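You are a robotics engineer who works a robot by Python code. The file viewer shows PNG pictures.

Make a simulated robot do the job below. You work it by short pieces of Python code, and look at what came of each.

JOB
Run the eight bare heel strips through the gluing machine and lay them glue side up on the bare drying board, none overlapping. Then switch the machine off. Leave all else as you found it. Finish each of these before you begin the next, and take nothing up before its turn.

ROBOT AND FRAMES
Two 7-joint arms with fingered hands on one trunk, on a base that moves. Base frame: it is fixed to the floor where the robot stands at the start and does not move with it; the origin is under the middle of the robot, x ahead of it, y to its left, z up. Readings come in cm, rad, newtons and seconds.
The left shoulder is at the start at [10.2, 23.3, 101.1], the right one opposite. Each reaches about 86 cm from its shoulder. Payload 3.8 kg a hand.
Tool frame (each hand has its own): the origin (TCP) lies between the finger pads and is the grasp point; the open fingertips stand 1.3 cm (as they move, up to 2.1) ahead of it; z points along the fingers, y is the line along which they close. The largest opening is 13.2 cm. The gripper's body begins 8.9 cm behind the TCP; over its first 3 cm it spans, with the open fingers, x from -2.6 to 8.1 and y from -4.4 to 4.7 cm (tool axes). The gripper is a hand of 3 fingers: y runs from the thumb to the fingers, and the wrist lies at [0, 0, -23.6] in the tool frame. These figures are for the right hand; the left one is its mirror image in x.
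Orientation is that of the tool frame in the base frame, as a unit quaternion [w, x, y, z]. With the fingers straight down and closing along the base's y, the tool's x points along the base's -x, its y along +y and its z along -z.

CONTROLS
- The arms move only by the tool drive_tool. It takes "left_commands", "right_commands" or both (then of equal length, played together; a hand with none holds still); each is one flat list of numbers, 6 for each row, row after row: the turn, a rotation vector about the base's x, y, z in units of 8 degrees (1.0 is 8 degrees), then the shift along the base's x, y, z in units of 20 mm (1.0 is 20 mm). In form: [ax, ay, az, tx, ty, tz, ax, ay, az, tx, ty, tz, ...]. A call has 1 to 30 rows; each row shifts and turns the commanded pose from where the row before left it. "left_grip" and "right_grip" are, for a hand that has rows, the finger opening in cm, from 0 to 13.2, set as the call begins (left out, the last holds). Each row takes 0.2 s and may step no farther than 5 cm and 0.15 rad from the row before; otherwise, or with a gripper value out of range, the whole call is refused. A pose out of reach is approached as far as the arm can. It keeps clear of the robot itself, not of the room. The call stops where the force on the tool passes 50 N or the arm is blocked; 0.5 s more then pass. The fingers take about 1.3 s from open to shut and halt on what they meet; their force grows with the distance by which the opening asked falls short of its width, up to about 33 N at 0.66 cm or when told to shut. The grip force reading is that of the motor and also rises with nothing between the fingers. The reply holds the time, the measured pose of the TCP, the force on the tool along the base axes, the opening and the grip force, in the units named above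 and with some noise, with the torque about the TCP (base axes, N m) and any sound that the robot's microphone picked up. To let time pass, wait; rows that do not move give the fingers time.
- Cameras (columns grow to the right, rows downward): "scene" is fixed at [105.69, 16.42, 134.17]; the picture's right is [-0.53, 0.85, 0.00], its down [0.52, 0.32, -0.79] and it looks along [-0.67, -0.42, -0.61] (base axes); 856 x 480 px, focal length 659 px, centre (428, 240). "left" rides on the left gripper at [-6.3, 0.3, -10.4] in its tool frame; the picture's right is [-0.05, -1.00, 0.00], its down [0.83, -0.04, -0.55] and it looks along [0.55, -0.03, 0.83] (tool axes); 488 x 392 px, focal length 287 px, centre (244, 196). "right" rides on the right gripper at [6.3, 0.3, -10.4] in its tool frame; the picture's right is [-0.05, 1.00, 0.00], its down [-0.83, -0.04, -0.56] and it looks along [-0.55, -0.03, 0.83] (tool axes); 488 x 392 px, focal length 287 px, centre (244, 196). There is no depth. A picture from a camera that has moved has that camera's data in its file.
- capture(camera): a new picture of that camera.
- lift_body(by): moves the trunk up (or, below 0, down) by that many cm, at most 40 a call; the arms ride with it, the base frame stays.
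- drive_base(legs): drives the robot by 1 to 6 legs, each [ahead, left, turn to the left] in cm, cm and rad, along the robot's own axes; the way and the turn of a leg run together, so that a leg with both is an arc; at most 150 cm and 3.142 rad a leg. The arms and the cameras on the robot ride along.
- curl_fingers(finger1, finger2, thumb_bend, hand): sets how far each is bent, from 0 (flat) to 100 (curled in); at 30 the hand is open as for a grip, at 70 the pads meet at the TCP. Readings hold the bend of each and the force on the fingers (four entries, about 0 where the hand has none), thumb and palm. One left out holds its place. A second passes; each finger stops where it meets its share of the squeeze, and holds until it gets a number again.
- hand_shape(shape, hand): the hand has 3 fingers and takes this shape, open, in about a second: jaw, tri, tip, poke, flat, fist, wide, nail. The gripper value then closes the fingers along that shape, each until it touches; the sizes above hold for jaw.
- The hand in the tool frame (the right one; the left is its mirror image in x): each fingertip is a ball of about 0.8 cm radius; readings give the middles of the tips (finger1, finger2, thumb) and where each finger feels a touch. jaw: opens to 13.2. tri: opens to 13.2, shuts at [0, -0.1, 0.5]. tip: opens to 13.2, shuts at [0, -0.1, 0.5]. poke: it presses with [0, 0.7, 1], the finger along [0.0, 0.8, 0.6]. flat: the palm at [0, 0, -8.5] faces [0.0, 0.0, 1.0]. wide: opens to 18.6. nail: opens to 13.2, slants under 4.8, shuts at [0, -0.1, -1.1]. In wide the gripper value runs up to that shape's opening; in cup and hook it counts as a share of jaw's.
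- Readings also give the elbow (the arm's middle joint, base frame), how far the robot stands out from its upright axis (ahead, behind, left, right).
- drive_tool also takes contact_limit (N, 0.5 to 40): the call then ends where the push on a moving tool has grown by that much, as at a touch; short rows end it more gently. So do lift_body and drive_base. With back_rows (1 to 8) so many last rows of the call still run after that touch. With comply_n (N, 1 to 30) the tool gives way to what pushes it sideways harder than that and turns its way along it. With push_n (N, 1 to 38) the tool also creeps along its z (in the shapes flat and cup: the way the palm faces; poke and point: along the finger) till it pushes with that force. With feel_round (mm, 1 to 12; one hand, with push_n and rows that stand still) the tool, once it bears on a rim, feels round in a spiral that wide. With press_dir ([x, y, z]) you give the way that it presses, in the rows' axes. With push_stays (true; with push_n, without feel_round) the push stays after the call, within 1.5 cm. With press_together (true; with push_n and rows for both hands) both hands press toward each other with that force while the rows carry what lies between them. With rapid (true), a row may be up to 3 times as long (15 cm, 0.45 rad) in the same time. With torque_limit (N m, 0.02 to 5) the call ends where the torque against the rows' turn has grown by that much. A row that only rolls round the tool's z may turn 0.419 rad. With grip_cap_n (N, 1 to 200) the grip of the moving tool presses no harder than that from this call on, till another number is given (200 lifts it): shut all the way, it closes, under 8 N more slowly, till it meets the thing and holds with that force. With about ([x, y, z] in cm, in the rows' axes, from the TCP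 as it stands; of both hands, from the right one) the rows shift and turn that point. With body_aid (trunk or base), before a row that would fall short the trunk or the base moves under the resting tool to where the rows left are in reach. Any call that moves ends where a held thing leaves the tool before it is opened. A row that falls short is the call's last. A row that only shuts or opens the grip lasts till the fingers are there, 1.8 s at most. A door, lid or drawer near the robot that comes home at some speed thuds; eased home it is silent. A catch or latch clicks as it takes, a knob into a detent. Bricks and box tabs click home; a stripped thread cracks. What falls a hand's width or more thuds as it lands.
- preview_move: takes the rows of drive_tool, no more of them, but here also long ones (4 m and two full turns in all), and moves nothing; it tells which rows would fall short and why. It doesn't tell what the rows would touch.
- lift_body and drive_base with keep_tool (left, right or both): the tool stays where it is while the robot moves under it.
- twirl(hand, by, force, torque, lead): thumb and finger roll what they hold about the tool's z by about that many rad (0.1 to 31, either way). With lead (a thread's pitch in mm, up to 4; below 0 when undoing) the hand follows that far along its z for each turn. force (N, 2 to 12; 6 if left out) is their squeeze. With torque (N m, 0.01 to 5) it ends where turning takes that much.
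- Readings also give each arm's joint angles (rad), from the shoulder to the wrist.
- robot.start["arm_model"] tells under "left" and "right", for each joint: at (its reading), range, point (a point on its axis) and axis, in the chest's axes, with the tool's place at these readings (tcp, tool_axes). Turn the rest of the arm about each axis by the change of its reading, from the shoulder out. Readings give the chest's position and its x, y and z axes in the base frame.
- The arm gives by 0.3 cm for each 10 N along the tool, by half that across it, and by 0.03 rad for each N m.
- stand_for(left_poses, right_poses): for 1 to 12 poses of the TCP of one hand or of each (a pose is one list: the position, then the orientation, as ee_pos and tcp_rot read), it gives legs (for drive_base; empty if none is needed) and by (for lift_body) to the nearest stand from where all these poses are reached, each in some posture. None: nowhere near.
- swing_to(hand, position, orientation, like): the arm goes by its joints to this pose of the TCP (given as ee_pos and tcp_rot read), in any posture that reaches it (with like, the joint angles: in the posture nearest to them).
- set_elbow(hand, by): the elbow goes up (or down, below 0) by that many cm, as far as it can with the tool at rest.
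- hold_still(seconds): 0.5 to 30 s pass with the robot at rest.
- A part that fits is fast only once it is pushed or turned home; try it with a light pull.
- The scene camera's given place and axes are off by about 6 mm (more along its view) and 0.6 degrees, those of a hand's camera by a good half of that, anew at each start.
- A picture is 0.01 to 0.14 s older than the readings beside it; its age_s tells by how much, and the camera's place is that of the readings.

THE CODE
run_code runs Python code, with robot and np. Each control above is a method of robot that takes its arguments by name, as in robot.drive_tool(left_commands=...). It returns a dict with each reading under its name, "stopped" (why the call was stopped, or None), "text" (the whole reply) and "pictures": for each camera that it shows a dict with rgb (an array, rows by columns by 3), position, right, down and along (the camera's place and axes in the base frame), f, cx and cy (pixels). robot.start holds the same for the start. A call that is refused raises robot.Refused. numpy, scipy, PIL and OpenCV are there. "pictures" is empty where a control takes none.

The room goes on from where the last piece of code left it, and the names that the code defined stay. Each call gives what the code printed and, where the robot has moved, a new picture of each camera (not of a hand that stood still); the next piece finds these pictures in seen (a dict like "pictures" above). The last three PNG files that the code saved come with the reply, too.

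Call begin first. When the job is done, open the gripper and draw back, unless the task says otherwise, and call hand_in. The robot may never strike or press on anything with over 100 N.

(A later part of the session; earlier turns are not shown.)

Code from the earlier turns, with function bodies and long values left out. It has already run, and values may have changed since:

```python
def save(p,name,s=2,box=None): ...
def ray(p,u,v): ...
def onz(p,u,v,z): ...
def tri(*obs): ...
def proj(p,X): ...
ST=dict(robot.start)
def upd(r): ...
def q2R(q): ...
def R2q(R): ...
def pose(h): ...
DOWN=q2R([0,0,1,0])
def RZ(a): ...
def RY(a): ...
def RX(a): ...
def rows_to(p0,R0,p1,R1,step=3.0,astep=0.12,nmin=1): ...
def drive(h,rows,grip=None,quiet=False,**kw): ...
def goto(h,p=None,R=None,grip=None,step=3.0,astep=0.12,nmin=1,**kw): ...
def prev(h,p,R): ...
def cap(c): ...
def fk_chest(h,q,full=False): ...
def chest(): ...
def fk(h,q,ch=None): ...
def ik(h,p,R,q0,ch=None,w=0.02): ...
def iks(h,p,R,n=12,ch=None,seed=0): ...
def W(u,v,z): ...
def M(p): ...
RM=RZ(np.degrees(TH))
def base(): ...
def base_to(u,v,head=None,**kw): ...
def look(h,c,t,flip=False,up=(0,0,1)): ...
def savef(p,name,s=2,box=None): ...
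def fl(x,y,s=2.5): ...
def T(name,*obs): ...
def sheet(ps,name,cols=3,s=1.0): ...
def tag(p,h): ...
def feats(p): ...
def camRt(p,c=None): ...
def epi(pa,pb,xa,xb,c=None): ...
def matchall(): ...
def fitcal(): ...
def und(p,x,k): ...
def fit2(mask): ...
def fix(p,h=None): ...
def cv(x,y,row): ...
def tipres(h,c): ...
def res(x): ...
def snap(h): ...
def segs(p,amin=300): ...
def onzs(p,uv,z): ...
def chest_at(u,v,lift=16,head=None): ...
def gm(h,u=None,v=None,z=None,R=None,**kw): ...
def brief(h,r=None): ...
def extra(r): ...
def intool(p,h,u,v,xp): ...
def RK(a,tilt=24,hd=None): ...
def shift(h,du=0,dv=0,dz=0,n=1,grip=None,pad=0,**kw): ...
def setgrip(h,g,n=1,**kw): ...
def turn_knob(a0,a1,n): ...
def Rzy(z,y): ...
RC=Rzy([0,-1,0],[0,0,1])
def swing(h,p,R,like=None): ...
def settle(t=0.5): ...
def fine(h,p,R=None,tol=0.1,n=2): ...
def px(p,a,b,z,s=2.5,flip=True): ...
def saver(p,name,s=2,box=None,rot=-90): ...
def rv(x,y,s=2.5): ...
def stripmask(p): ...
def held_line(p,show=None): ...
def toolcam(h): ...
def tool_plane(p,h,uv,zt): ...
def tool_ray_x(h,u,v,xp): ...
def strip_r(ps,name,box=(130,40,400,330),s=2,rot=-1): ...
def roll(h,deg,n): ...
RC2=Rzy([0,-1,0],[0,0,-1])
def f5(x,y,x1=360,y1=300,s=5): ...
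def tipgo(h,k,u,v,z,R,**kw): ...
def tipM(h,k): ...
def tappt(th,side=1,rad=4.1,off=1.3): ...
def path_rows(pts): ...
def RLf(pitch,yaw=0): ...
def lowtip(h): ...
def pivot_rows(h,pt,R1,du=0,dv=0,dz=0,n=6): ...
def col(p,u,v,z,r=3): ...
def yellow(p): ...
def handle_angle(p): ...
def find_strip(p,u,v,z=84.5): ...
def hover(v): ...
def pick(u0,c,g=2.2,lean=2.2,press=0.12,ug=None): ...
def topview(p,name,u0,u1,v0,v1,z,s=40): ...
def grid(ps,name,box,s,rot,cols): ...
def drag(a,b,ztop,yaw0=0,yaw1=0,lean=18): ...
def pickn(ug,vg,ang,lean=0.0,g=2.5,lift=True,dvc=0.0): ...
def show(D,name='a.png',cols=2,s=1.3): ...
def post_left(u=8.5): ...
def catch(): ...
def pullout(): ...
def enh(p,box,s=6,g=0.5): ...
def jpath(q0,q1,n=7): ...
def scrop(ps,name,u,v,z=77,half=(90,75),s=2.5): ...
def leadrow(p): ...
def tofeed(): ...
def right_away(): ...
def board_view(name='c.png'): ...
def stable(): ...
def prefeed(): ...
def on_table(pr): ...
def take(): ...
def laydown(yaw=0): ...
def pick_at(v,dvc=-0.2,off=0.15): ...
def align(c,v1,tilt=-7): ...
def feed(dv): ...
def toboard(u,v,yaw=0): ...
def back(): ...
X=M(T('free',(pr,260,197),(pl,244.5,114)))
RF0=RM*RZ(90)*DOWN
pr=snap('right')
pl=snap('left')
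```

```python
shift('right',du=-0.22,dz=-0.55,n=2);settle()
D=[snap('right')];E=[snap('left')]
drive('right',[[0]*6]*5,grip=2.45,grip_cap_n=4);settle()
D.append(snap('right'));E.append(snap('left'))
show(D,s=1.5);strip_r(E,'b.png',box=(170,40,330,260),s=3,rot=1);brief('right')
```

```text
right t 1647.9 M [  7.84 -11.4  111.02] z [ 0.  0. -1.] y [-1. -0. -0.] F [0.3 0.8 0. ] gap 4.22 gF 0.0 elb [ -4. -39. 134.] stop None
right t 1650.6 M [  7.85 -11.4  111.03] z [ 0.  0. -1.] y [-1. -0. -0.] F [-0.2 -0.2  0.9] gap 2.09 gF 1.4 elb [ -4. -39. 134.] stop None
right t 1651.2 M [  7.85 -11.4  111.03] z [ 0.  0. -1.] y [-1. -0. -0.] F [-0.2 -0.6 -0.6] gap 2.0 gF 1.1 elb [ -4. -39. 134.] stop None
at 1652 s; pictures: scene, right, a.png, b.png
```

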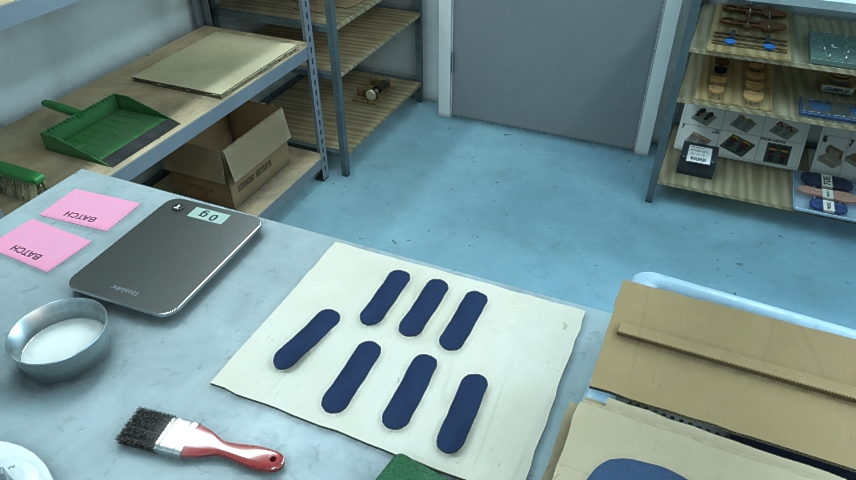

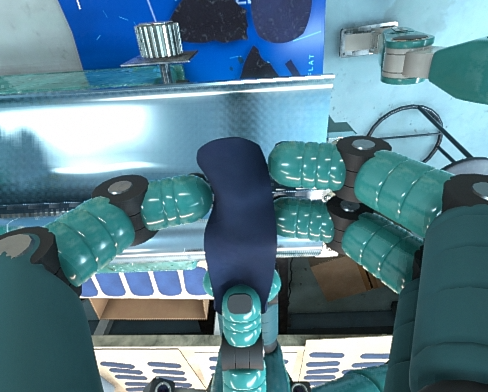

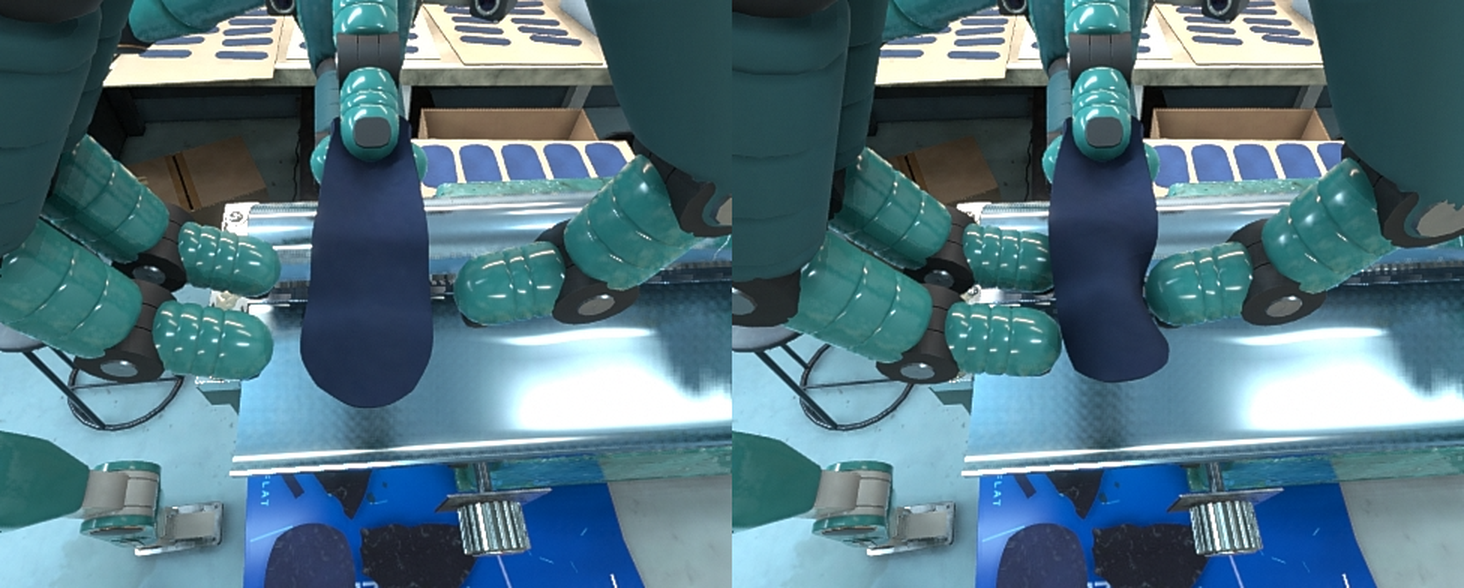

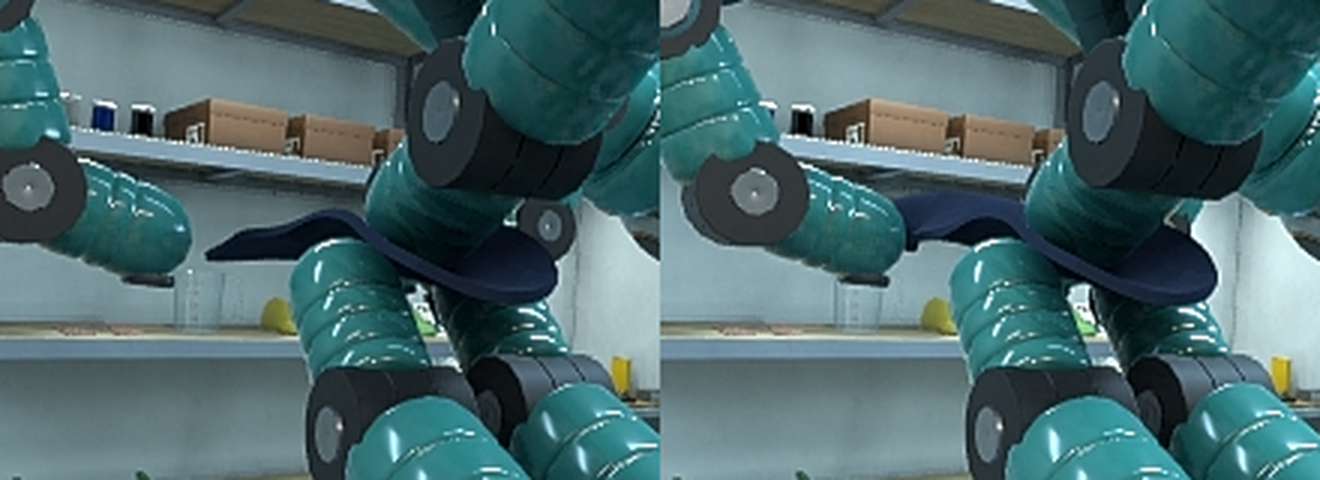

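```python
drive('right',[[0]*6]*3,grip=4.0,quiet=True)
roll('left',5,1)
shift('right',dz=0.33,du=0.1,dv=0.15,n=1);settle()
D=[snap('right')];E=[snap('left')]
drive('right',[[0]*6]*5,grip=2.45,grip_cap_n=4);settle()
D.append(snap('right'));E.append(snap('left'))
show(D,s=1.5);strip_r(E,'b.png',box=(170,40,330,260),s=3,rot=1);brief('right')
```

```text
left t 1655.8 M [  8.37  -5.14 112.09] z [ 0. -1. -0.] y [ 0.08  0.   -1.  ] F [-0.4 -0.   0.4] gap 0.01 gF 4.2 elb [-15.  33. 101.] stop None
right t 1656.6 M [  7.89 -11.12 111.33] z [ 0.  0. -1.] y [-1. -0. -0.] F [0.4 0.7 0.1] gap 3.69 gF 0.1 elb [ -4. -39. 134.] stop None
right t 1659.1 M [  7.87 -11.11 111.37] z [ 0.  0. -1.] y [-1. -0. -0.] F [ 0.1  0.1 -1.1] gap 2.24 gF 1.9 elb [ -4. -39. 134.] stop None
right t 1659.7 M [  7.86 -11.1  111.37] z [ 0.  0. -1.] y [-1. -0. -0.] F [-1.2 -0.2 -0.4] gap 2.21 gF 1.2 elb [ -4. -39. 134.] stop None
at 1660 s; pictures: scene, right, left, a.png, b.png
```

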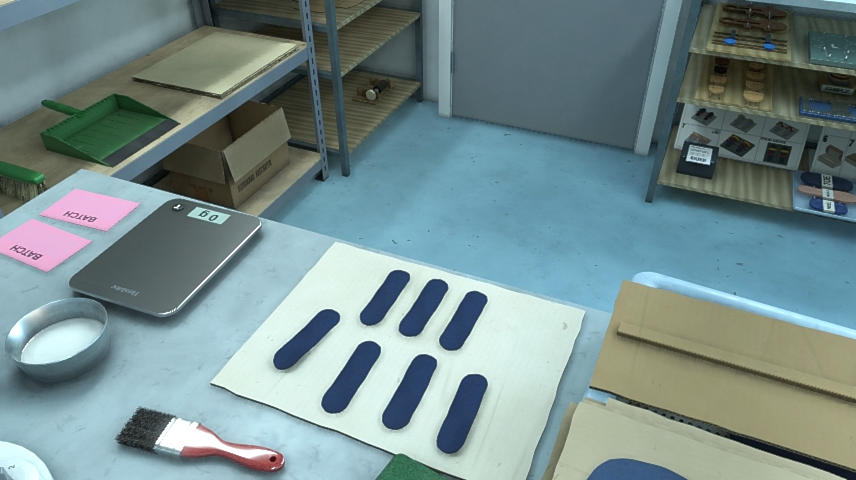

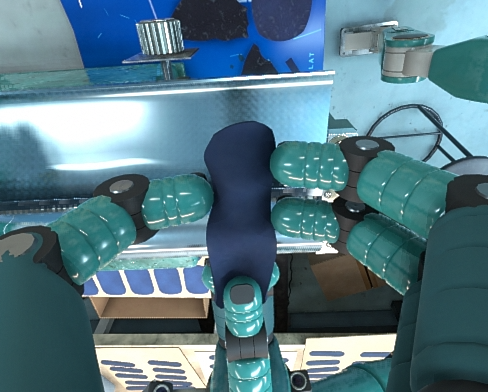

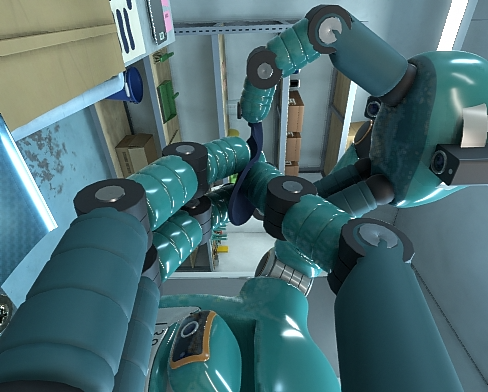

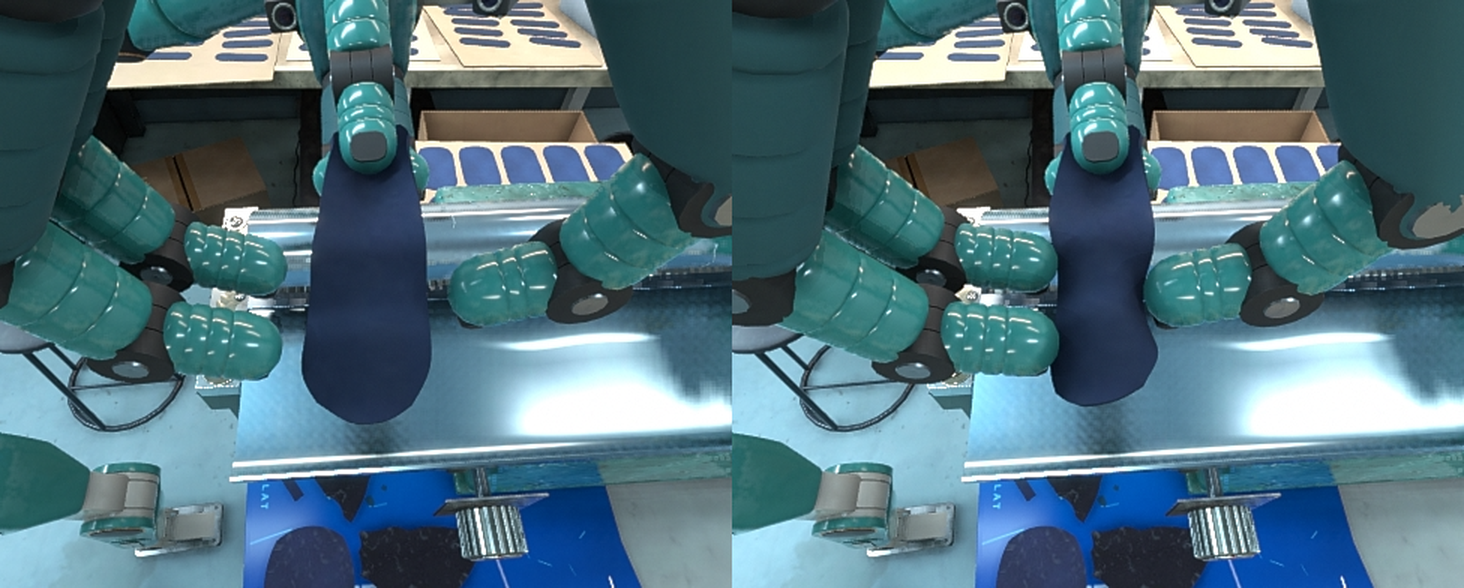

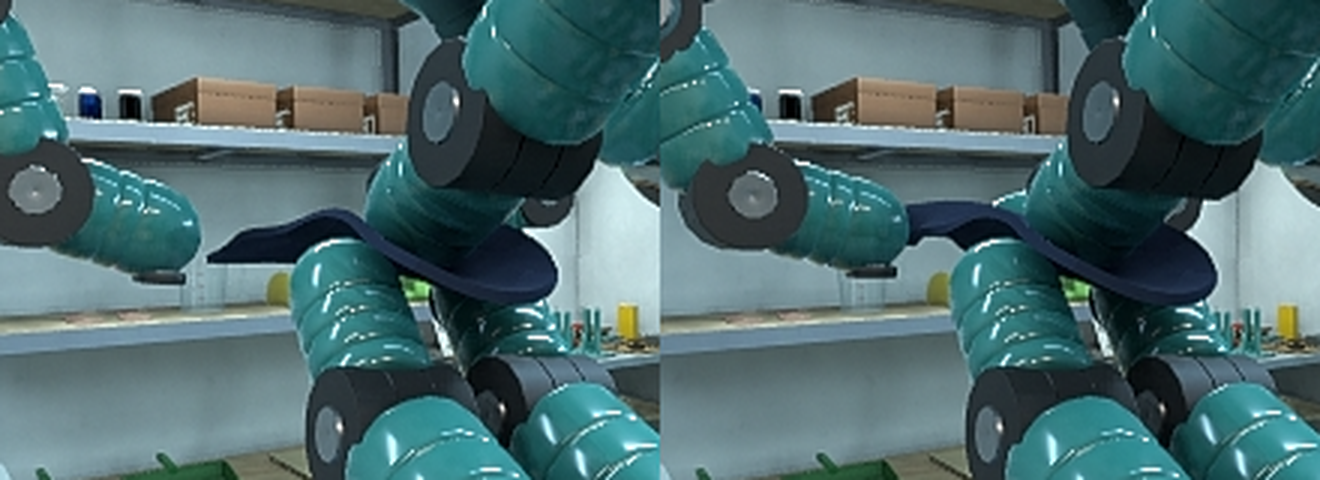

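```python
shift('left',dz=0.2,grip=1.0,pad=2,quiet=True);settle()
D=[snap('right')];E=[snap('left')];print(ST['right_finger_gap'],ST['right_grip_force'])
drive('left',[[0]*6]*3,grip=3.0,quiet=True,grip_cap_n=200);settle(1.0)
D.append(snap('right'));E.append(snap('left'))
show(D,s=1.5);strip_r(E,'b.png',box=(170,40,330,260),s=3,rot=1);brief('right')
```

```text
2.14 0.7
right t 1666.0 M [  7.87 -11.11 111.37] z [ 0.  0. -1.] y [-1. -0. -0.] F [0.  0.9 0.1] gap 2.14 gF 0.9 elb [ -4. -39. 134.] stop None
at 1666 s; pictures: scene, left, a.png, b.png
```

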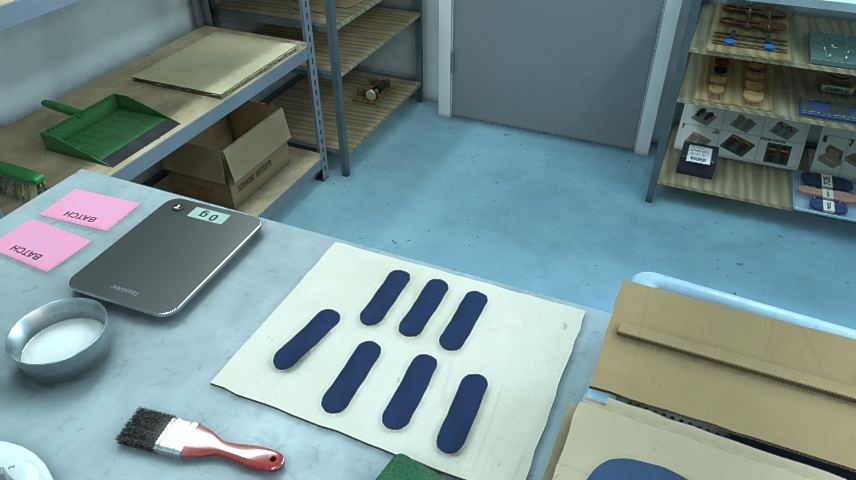

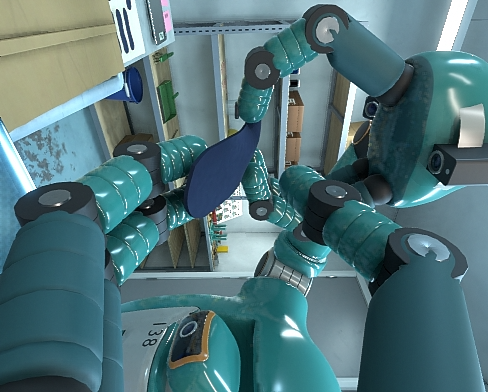

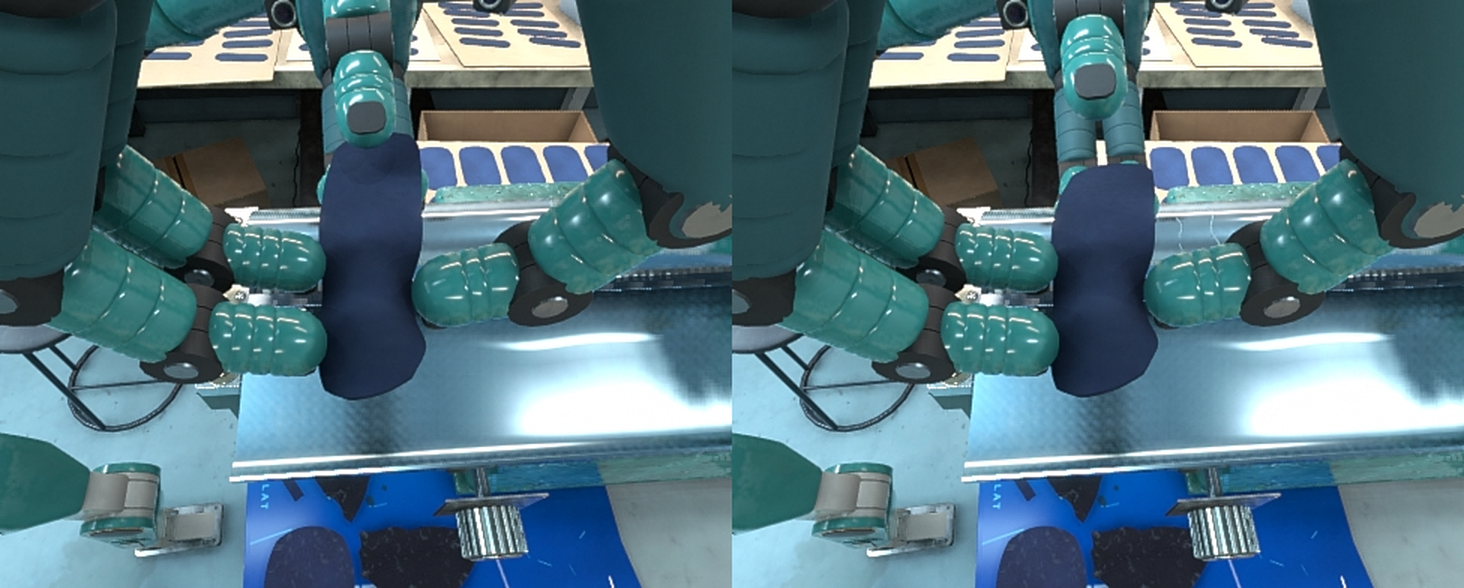

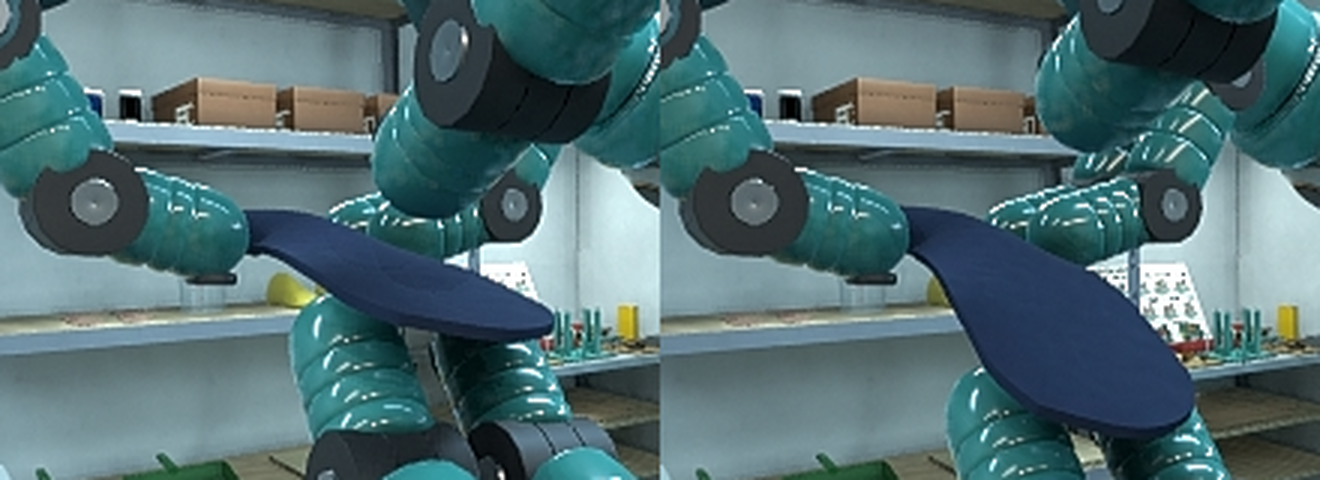

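```python
shift('left',dz=-1.0,n=3,grip=4.0,quiet=True);settle(0.7)
D=[snap('right')];E=[snap('left')];print(leadrow(D[-1]))
shift('left',dz=-0.8,n=3,quiet=True);settle(1.0)
D.append(snap('right'));E.append(snap('left'));print(leadrow(D[-1]))
show(D,s=1.5);strip_r(E,'b.png',box=(140,40,340,260),s=3,rot=1);brief('right')
```

```text
((np.float64(230.1), 282), (np.float64(247.7), 128))
((np.float64(229.6), 282), (np.float64(248.1), 127))
right t 1672.2 M [  7.87 -11.11 111.37] z [ 0.  0. -1.] y [-1. -0. -0.] F [0.6 0.  0.1] gap 2.14 gF 0.7 elb [ -4. -39. 134.] stop None
at 1672 s; pictures: scene, left, a.png, b.png
```

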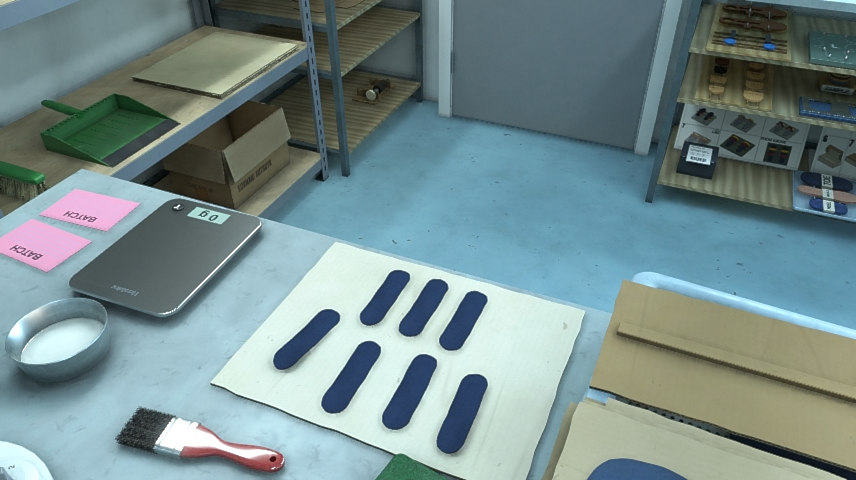

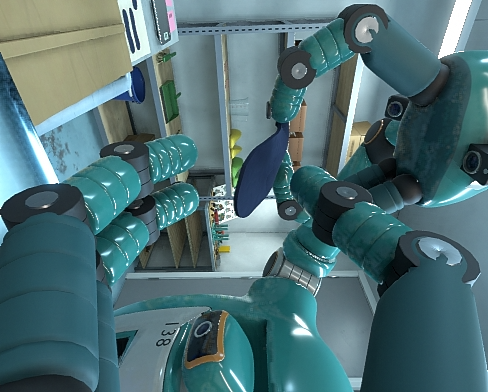

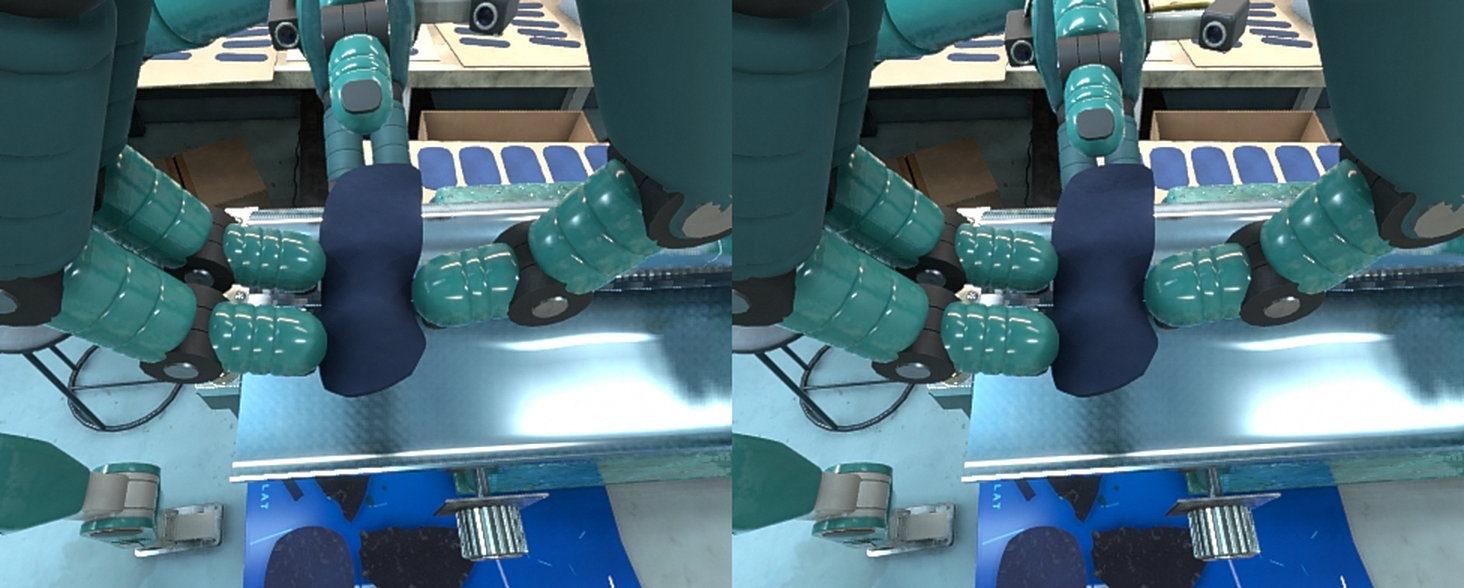

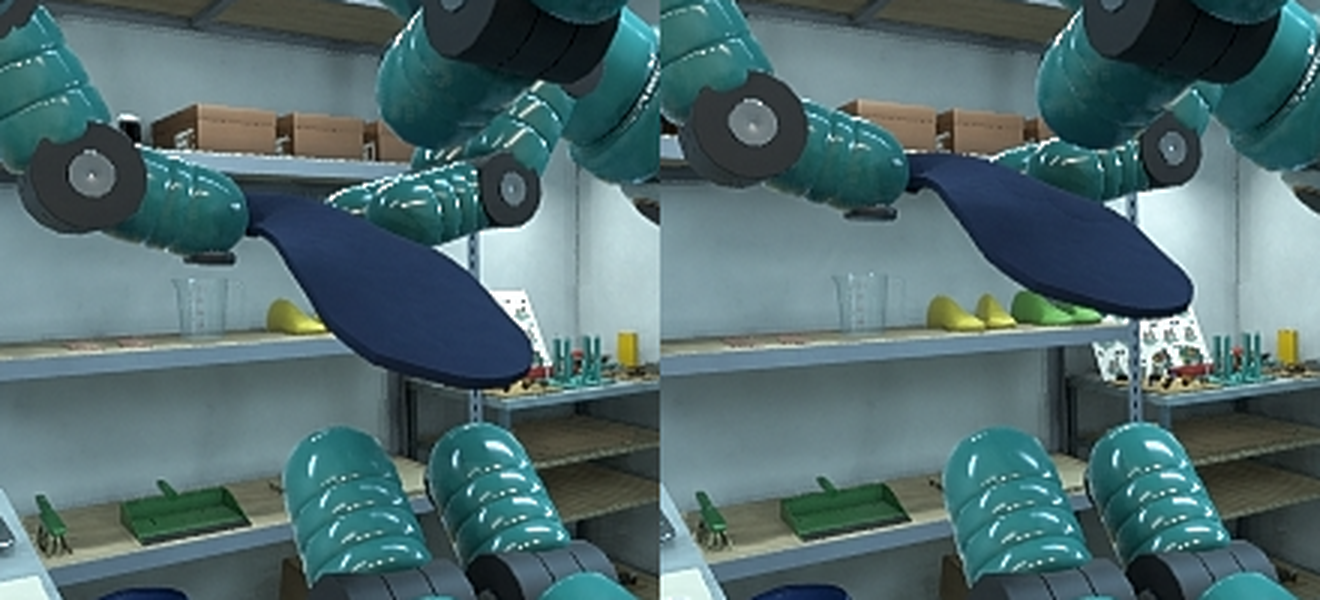

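```python
shift('left',dv=6,dz=0.5,n=4,quiet=True)
gm('left',8,15,113,RC2,quiet=True)
gm('right',8.2,-12,104,quiet=True)
roll('left',-180,14);print(ST['left_joint angles'])
v1,c=prefeed()
v1,c=align(c,v1,tilt=-6)
```

```text
left t 1681.4 M [  8.04  14.89 112.93] z [ 0.01 -1.    0.  ] y [0.01 0.   1.  ] F [ 0.5  0.  -0.3] gap 3.93 gF 0.0 elb [-22.  41. 116.] stop None
[0.939, 1.51, -0.763, 1.473, 0.042, 1.37, 1.468]
((np.float64(229.3), 284), (np.float64(271.8), 115))
left t 1688.8 M [ 8.65 10.76 98.79] z [-0. -1. -0.] y [ 0. -0.  1.] F [0.3 0.7 0. ] gap 3.92 gF 0.0 elb [-19.  39. 109.] stop None
right t 1692.5 M [  8.29 -11.21  97.45] z [-0.   -0.08 -1.  ] y [-1. -0.  0.] F [-0.1  0.3 -0.2] gap 2.14 gF 0.5 elb [ -2. -37. 128.] stop None
((np.float64(234.8), 313), (np.float64(261.1), 85))
nose v -3.21 u [8.55 8.6  8.63 8.68 8.76 8.82 8.9  8.93] w [3.02 3.03 2.99 3.   3.05 2.96 2.91 2.96] skew 6.5 u at catch 8.76
right t 1694.0 M [  8.41 -11.26  97.35] z [ 0.01 -0.11 -0.99] y [-0.99 -0.1   0.  ] F [-0.2  0.   0.2] gap 2.14 gF 0.8 elb [ -2. -36. 128.] stop None
nose v -3.14 u [8.39 8.37 8.37 8.38 8.38 8.39 8.4  8.38] w [2.98 2.94 2.95 2.96 2.96 2.95 2.86 2.9 ] skew 0.2 u at catch 8.38
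at 1694 s; pictures: scene, right, left, a.png, c.png
```

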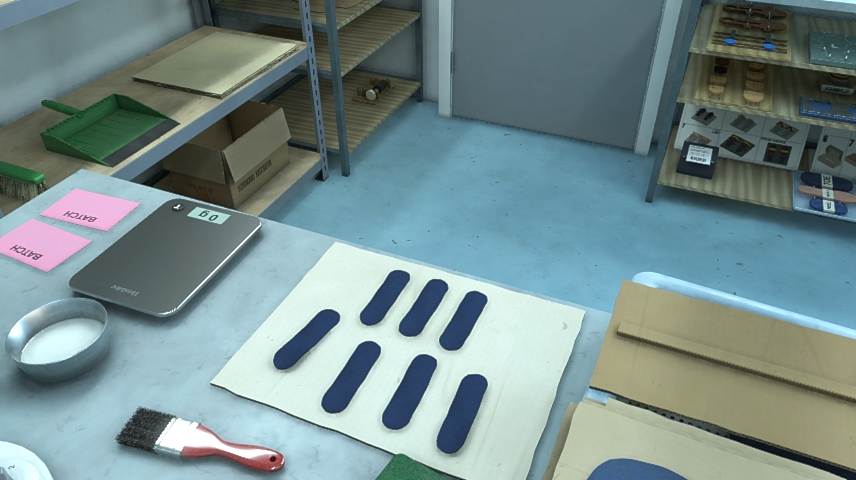

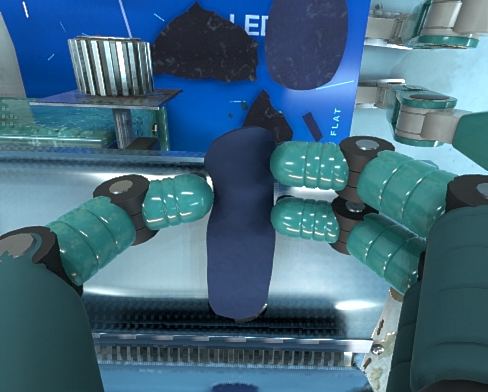

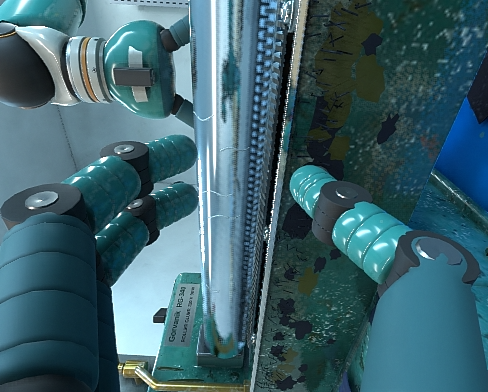

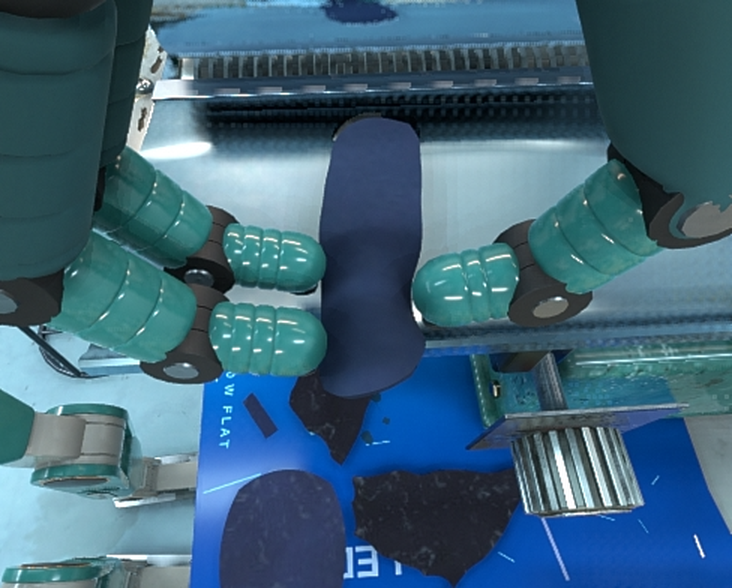

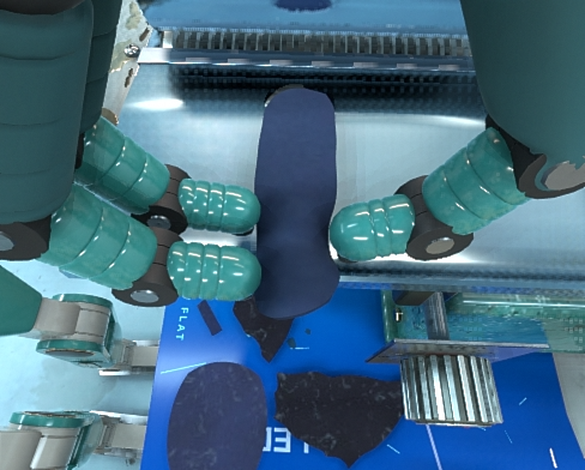

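```python
fine('left',W(8.42,10.85,98.65),RC)
feed(min(1.9-v1,-6.0-M(pose('right')[0])[1]))
```

```text
left t 1699.0 M [ 8.27 10.81 98.63] z [ 0. -1.  0.] y [0. 0. 1.] F [0.6 0.2 0.2] gap 3.92 gF 0.1 elb [-19.  39. 109.] stop None
   >> stopped in row 5 (right hand): the held thing left the tool; the commanded pose is now the measured one
right t 1700.8 M [ 8.43 -6.19 97.35] z [ 0.01 -0.11 -0.99] y [-0.99 -0.1   0.01] F [ 0.1 -0.2  0. ] gap 2.38 gF 0.1 elb [ -2. -31. 127.] stop stopped in row 5 (right hand): the held thing left the tool; the commanded pose is now the measured one
at 1703 s; pictures: scene, right, a.png, b.png
```

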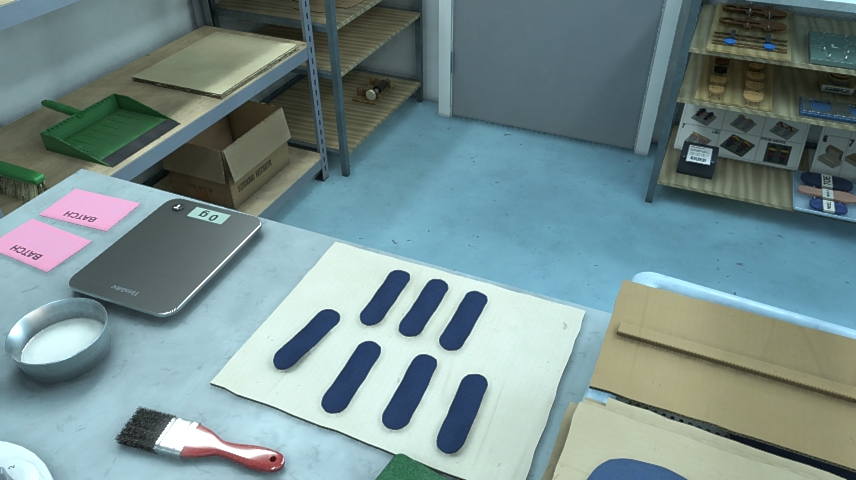

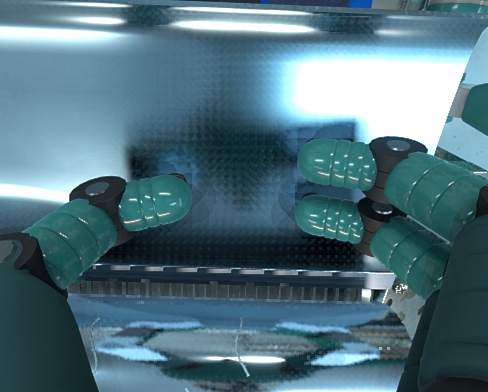

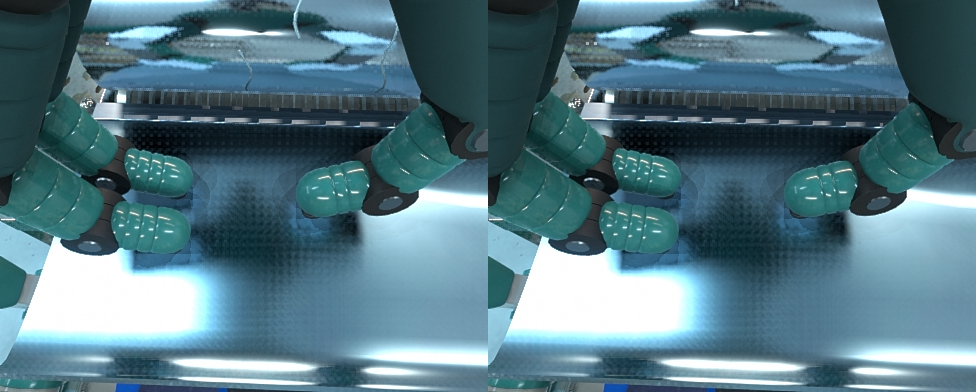

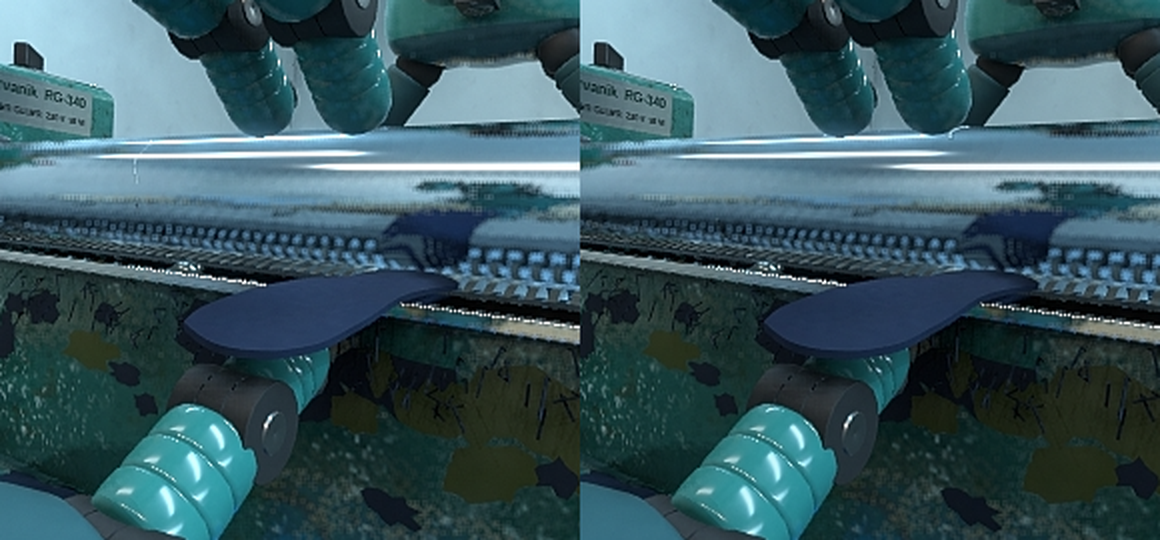

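```python
n=take()
assert n>300
sc,p=toboard(6.5,-77.2,0)
```

```text
left t 1709.2 M [ 8.32 10.79 97.23] z [ 0. -1.  0.] y [0. 0. 1.] F [-0.  -1.1 -0.2] gap 0.01 gF 5.3 elb [-20.  39. 108.] stop None
[0.1, 0.0, 0.0, 0.1, 0.0, 0.0]
right t 1715.6 M [ -3.8  -33.97 114.19] z [-0.    0.01 -1.  ] y [0.   1.   0.01] F [-0.1  0.5 -0.5] gap 3.64 gF 0.0 elb [-19. -60. 136.] stop None
left t 1723.5 M [  8.16  13.99 112.05] z [ 0. -1. -0.] y [-0.  0. -1.] F [ 0.3 -0.  -0.8] gap 0.01 gF 5.0 elb [-21.  38. 104.] stop None
[0.656, 1.068, -0.031, 1.452, -0.545, 1.482, -1.239]
strip px 877
base [-52.69 -98.06   0.  ] 0.131 stop None t 1731.9
left t 1736.1 M [  7.05 -77.1   88.12] z [ 0.74 -0.   -0.67] y [-0.67 -0.   -0.74] F [-0.8 -0.3  0.5] gap 0.01 gF 4.8 elb [-29. -54. 101.] stop None
[0.845, 0.869, -0.709, 1.922, -2.773, 1.269, 1.035]
at 1738 s; pictures: scene, right, left, c.png, a.png, b.png
```

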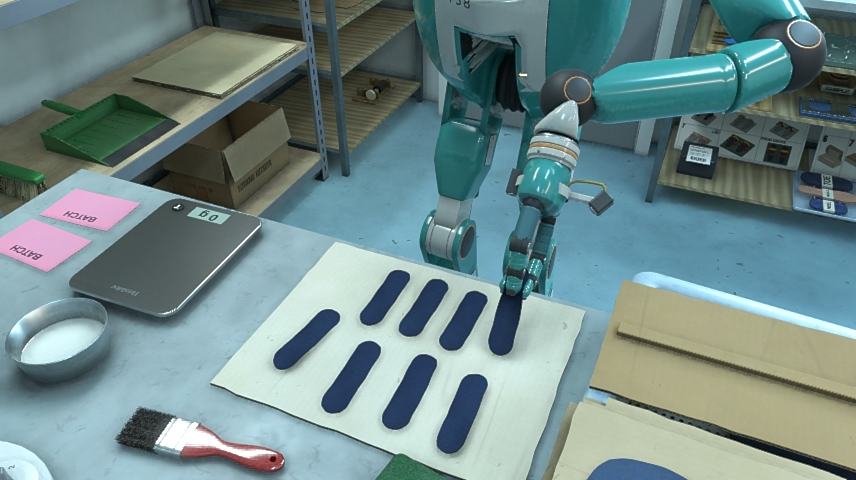

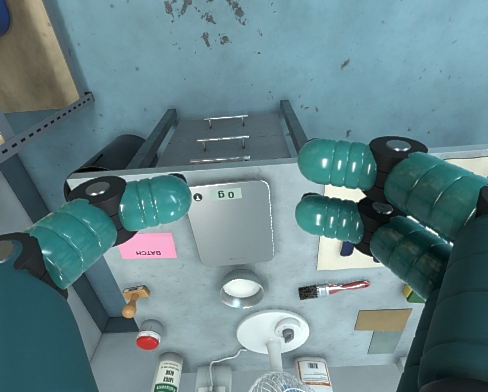

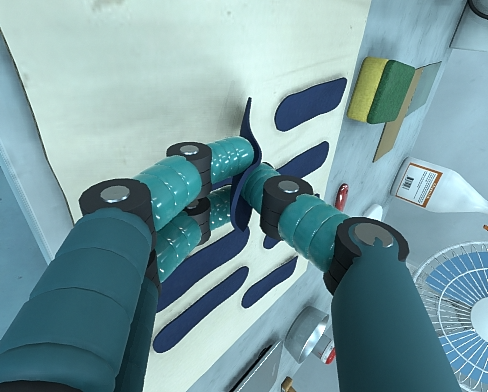

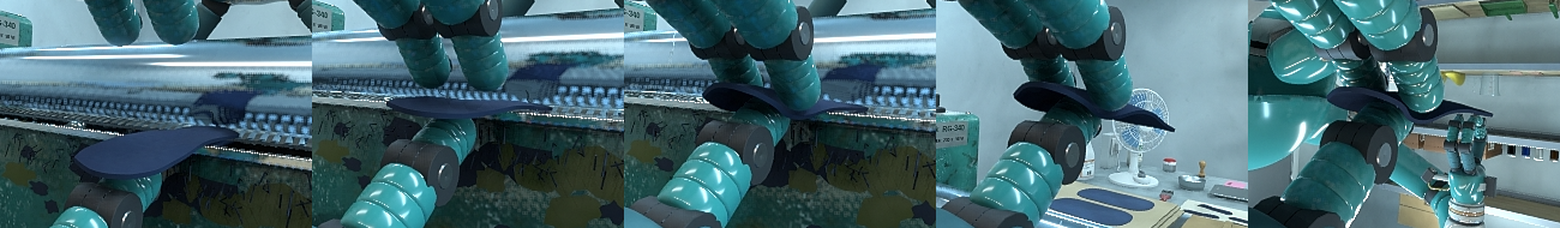

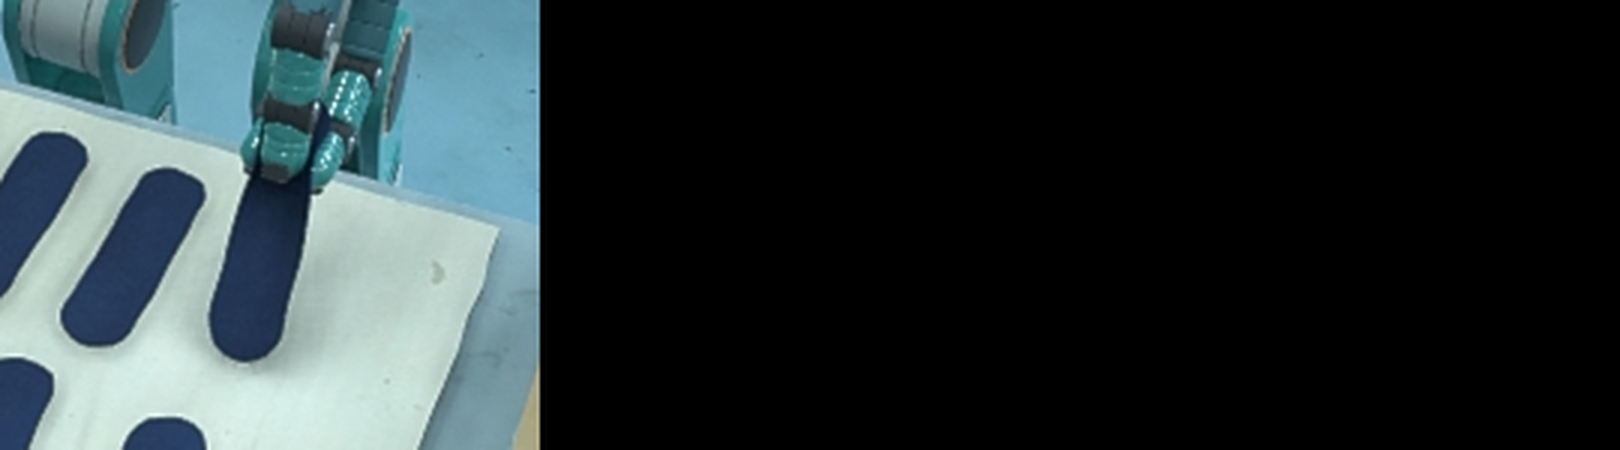

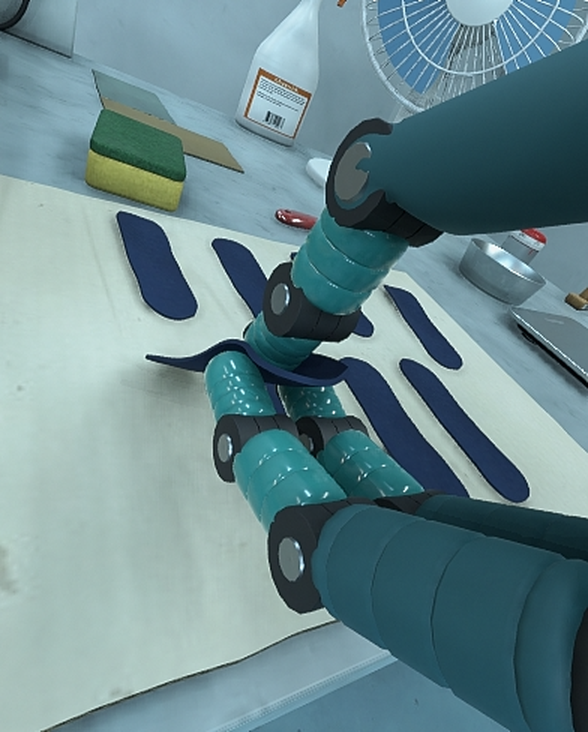

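```python
brief('left');print(ST['left_joint angles'])
P0,R0=pose('left')
rows=rows_to(P0,R0,W(6.2,-77.2,78.35),RLf(42,0),1.0,0.1)
rows+=rows_to(W(6.2,-77.2,78.35),RLf(42,0),W(6.8,-77.2,79.25),RLf(42,0),1.0,0.1)
rows+=rows_to(W(6.8,-77.2,79.25),RLf(42,0),W(7.9,-77.2,78.3),RLf(82,0),1.0,0.09)
rows+=rows_to(W(7.9,-77.2,78.3),RLf(82,0),W(6.9,-77.2,86),RLf(82,0),2.0,0.09)
print(len(rows),robot.preview_move(left_commands=[x for r_ in rows for x in r_])['text'])
```

```text
left t 1737.6 M [  7.24 -77.21  82.41] z [ 0.74  0.   -0.67] y [-0.67  0.   -0.74] F [0.5 0.4 1.4] gap 0.01 gF 5.2 elb [-29. -54. 101.] stop None
[0.86, 0.878, -0.883, 1.826, -2.859, 1.133, 1.164]
19 left hand would fall short: row 3, 4, 5 (row 3: joint 5 at its end (1 is at the shoulder); short by 0.4 cm and 0.0 rad; another posture of the arm reaches the last pose; with body_aid the robot looks for a place from which the rows are in reach)
left fingertips at the last pose, as now bent (base frame): [[49.1, -5.5, 85.3], [49.4, -7.9, 85.4], [50.2, -6.6, 85.7]]
at 1740 s; pictures: scene
```

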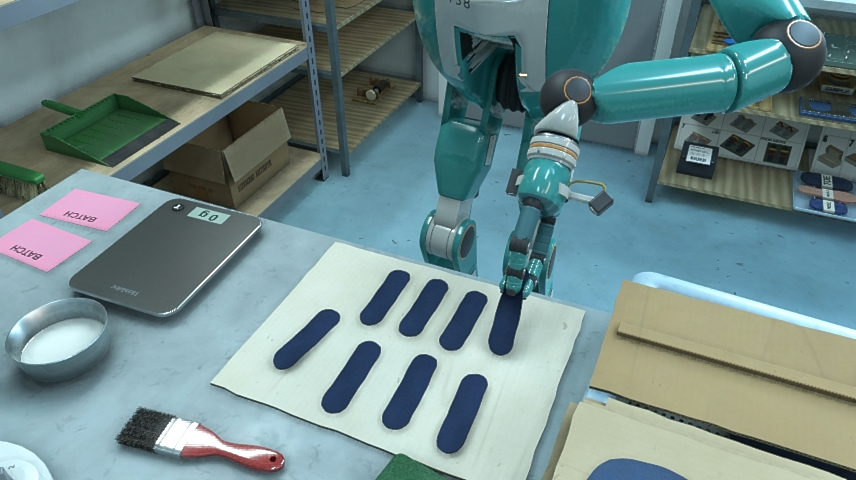

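```python
r=upd(robot.set_elbow(hand='left',by=-6));extra(r);brief('left');print(ST['left_joint angles'])
P0,R0=pose('left')
rows=rows_to(P0,R0,W(6.2,-77.2,78.35),RLf(42,0),1.0,0.1)
rows+=rows_to(W(6.2,-77.2,78.35),RLf(42,0),W(6.8,-77.2,79.25),RLf(42,0),1.0,0.1)
rows+=rows_to(W(6.8,-77.2,79.25),RLf(42,0),W(7.9,-77.2,78.3),RLf(82,0),1.0,0.09)
rows+=rows_to(W(7.9,-77.2,78.3),RLf(82,0),W(6.9,-77.2,86),RLf(82,0),2.0,0.09)
print(len(rows),robot.preview_move(left_commands=[x for r_ in rows for x in r_])['text'])
```

```text
>> left hand out of reach, approached as far as the arm can: row 1
left t 1742.5 M [  7.24 -77.23  82.41] z [ 0.74  0.   -0.67] y [-0.67  0.   -0.74] F [ 0.7 -0.7  0.2] gap 0.01 gF 5.1 elb [-29. -54. 101.] stop None
[0.86, 0.878, -0.883, 1.826, -2.859, 1.133, 1.164]
19 left hand would fall short: row 3, 4, 5 (row 3: joint 5 at its end (1 is at the shoulder); short by 0.4 cm and 0.0 rad; another posture of the arm reaches the last pose; with body_aid the robot looks for a place from which the rows are in reach)
left fingertips at the last pose, as now bent (base frame): [[49.1, -5.5, 85.3], [49.4, -7.9, 85.4], [50.2, -6.5, 85.7]]
at 1743 s; pictures: scene
```

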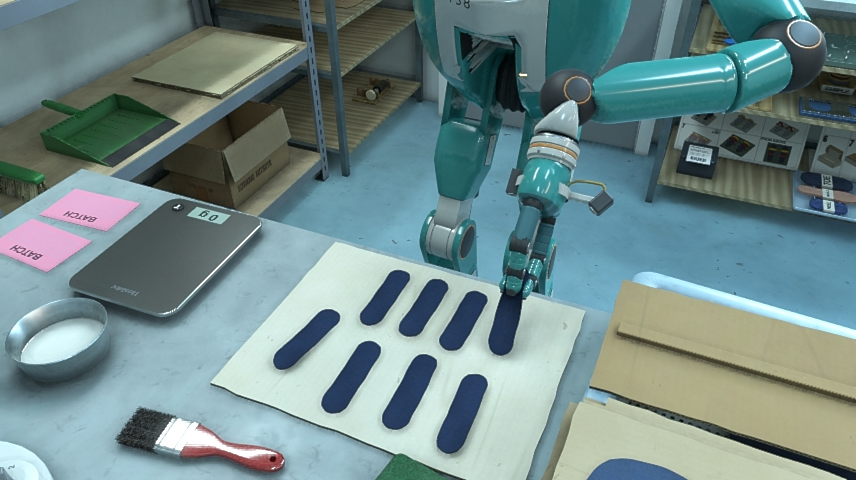

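```python
def prevlay():
    P0,R0=pose('left')
    rows=rows_to(P0,R0,W(6.2,-77.2,78.35),RLf(42,0),1.0,0.1)
    rows+=rows_to(W(6.2,-77.2,78.35),RLf(42,0),W(6.8,-77.2,79.25),RLf(42,0),1.0,0.1)
    rows+=rows_to(W(6.8,-77.2,79.25),RLf(42,0),W(7.9,-77.2,78.3),RLf(82,0),1.0,0.09)
    rows+=rows_to(W(7.9,-77.2,78.3),RLf(82,0),W(6.9,-77.2,86),RLf(82,0),2.0,0.09)
    print(len(rows),robot.preview_move(left_commands=[x for r_ in rows for x in r_])['text'])
r=upd(robot.set_elbow(hand='left',by=7));extra(r);brief('left');print(ST['left_joint angles'])
prevlay()
```

```text
left t 1746.0 M [  7.05 -77.2   82.44] z [ 0.74  0.   -0.67] y [-0.67  0.   -0.74] F [-0.9  0.7 -0.2] gap 0.01 gF 5.5 elb [-25. -53. 108.] stop None
[1.154, 1.012, -1.302, 1.841, -2.813, 1.045, 1.492]
19 left hand would fall short: row 4, 5 (row 4: joint 5 at its end (1 is at the shoulder); short by 0.5 cm and 0.0 rad; another posture of the arm reaches the last pose; with body_aid the robot looks for a place from which the rows are in reach)
left fingertips at the last pose, as now bent (base frame): [[49.3, -5.5, 85.3], [49.6, -7.9, 85.4], [50.4, -6.5, 85.6]]
at 1746 s; pictures: scene
```

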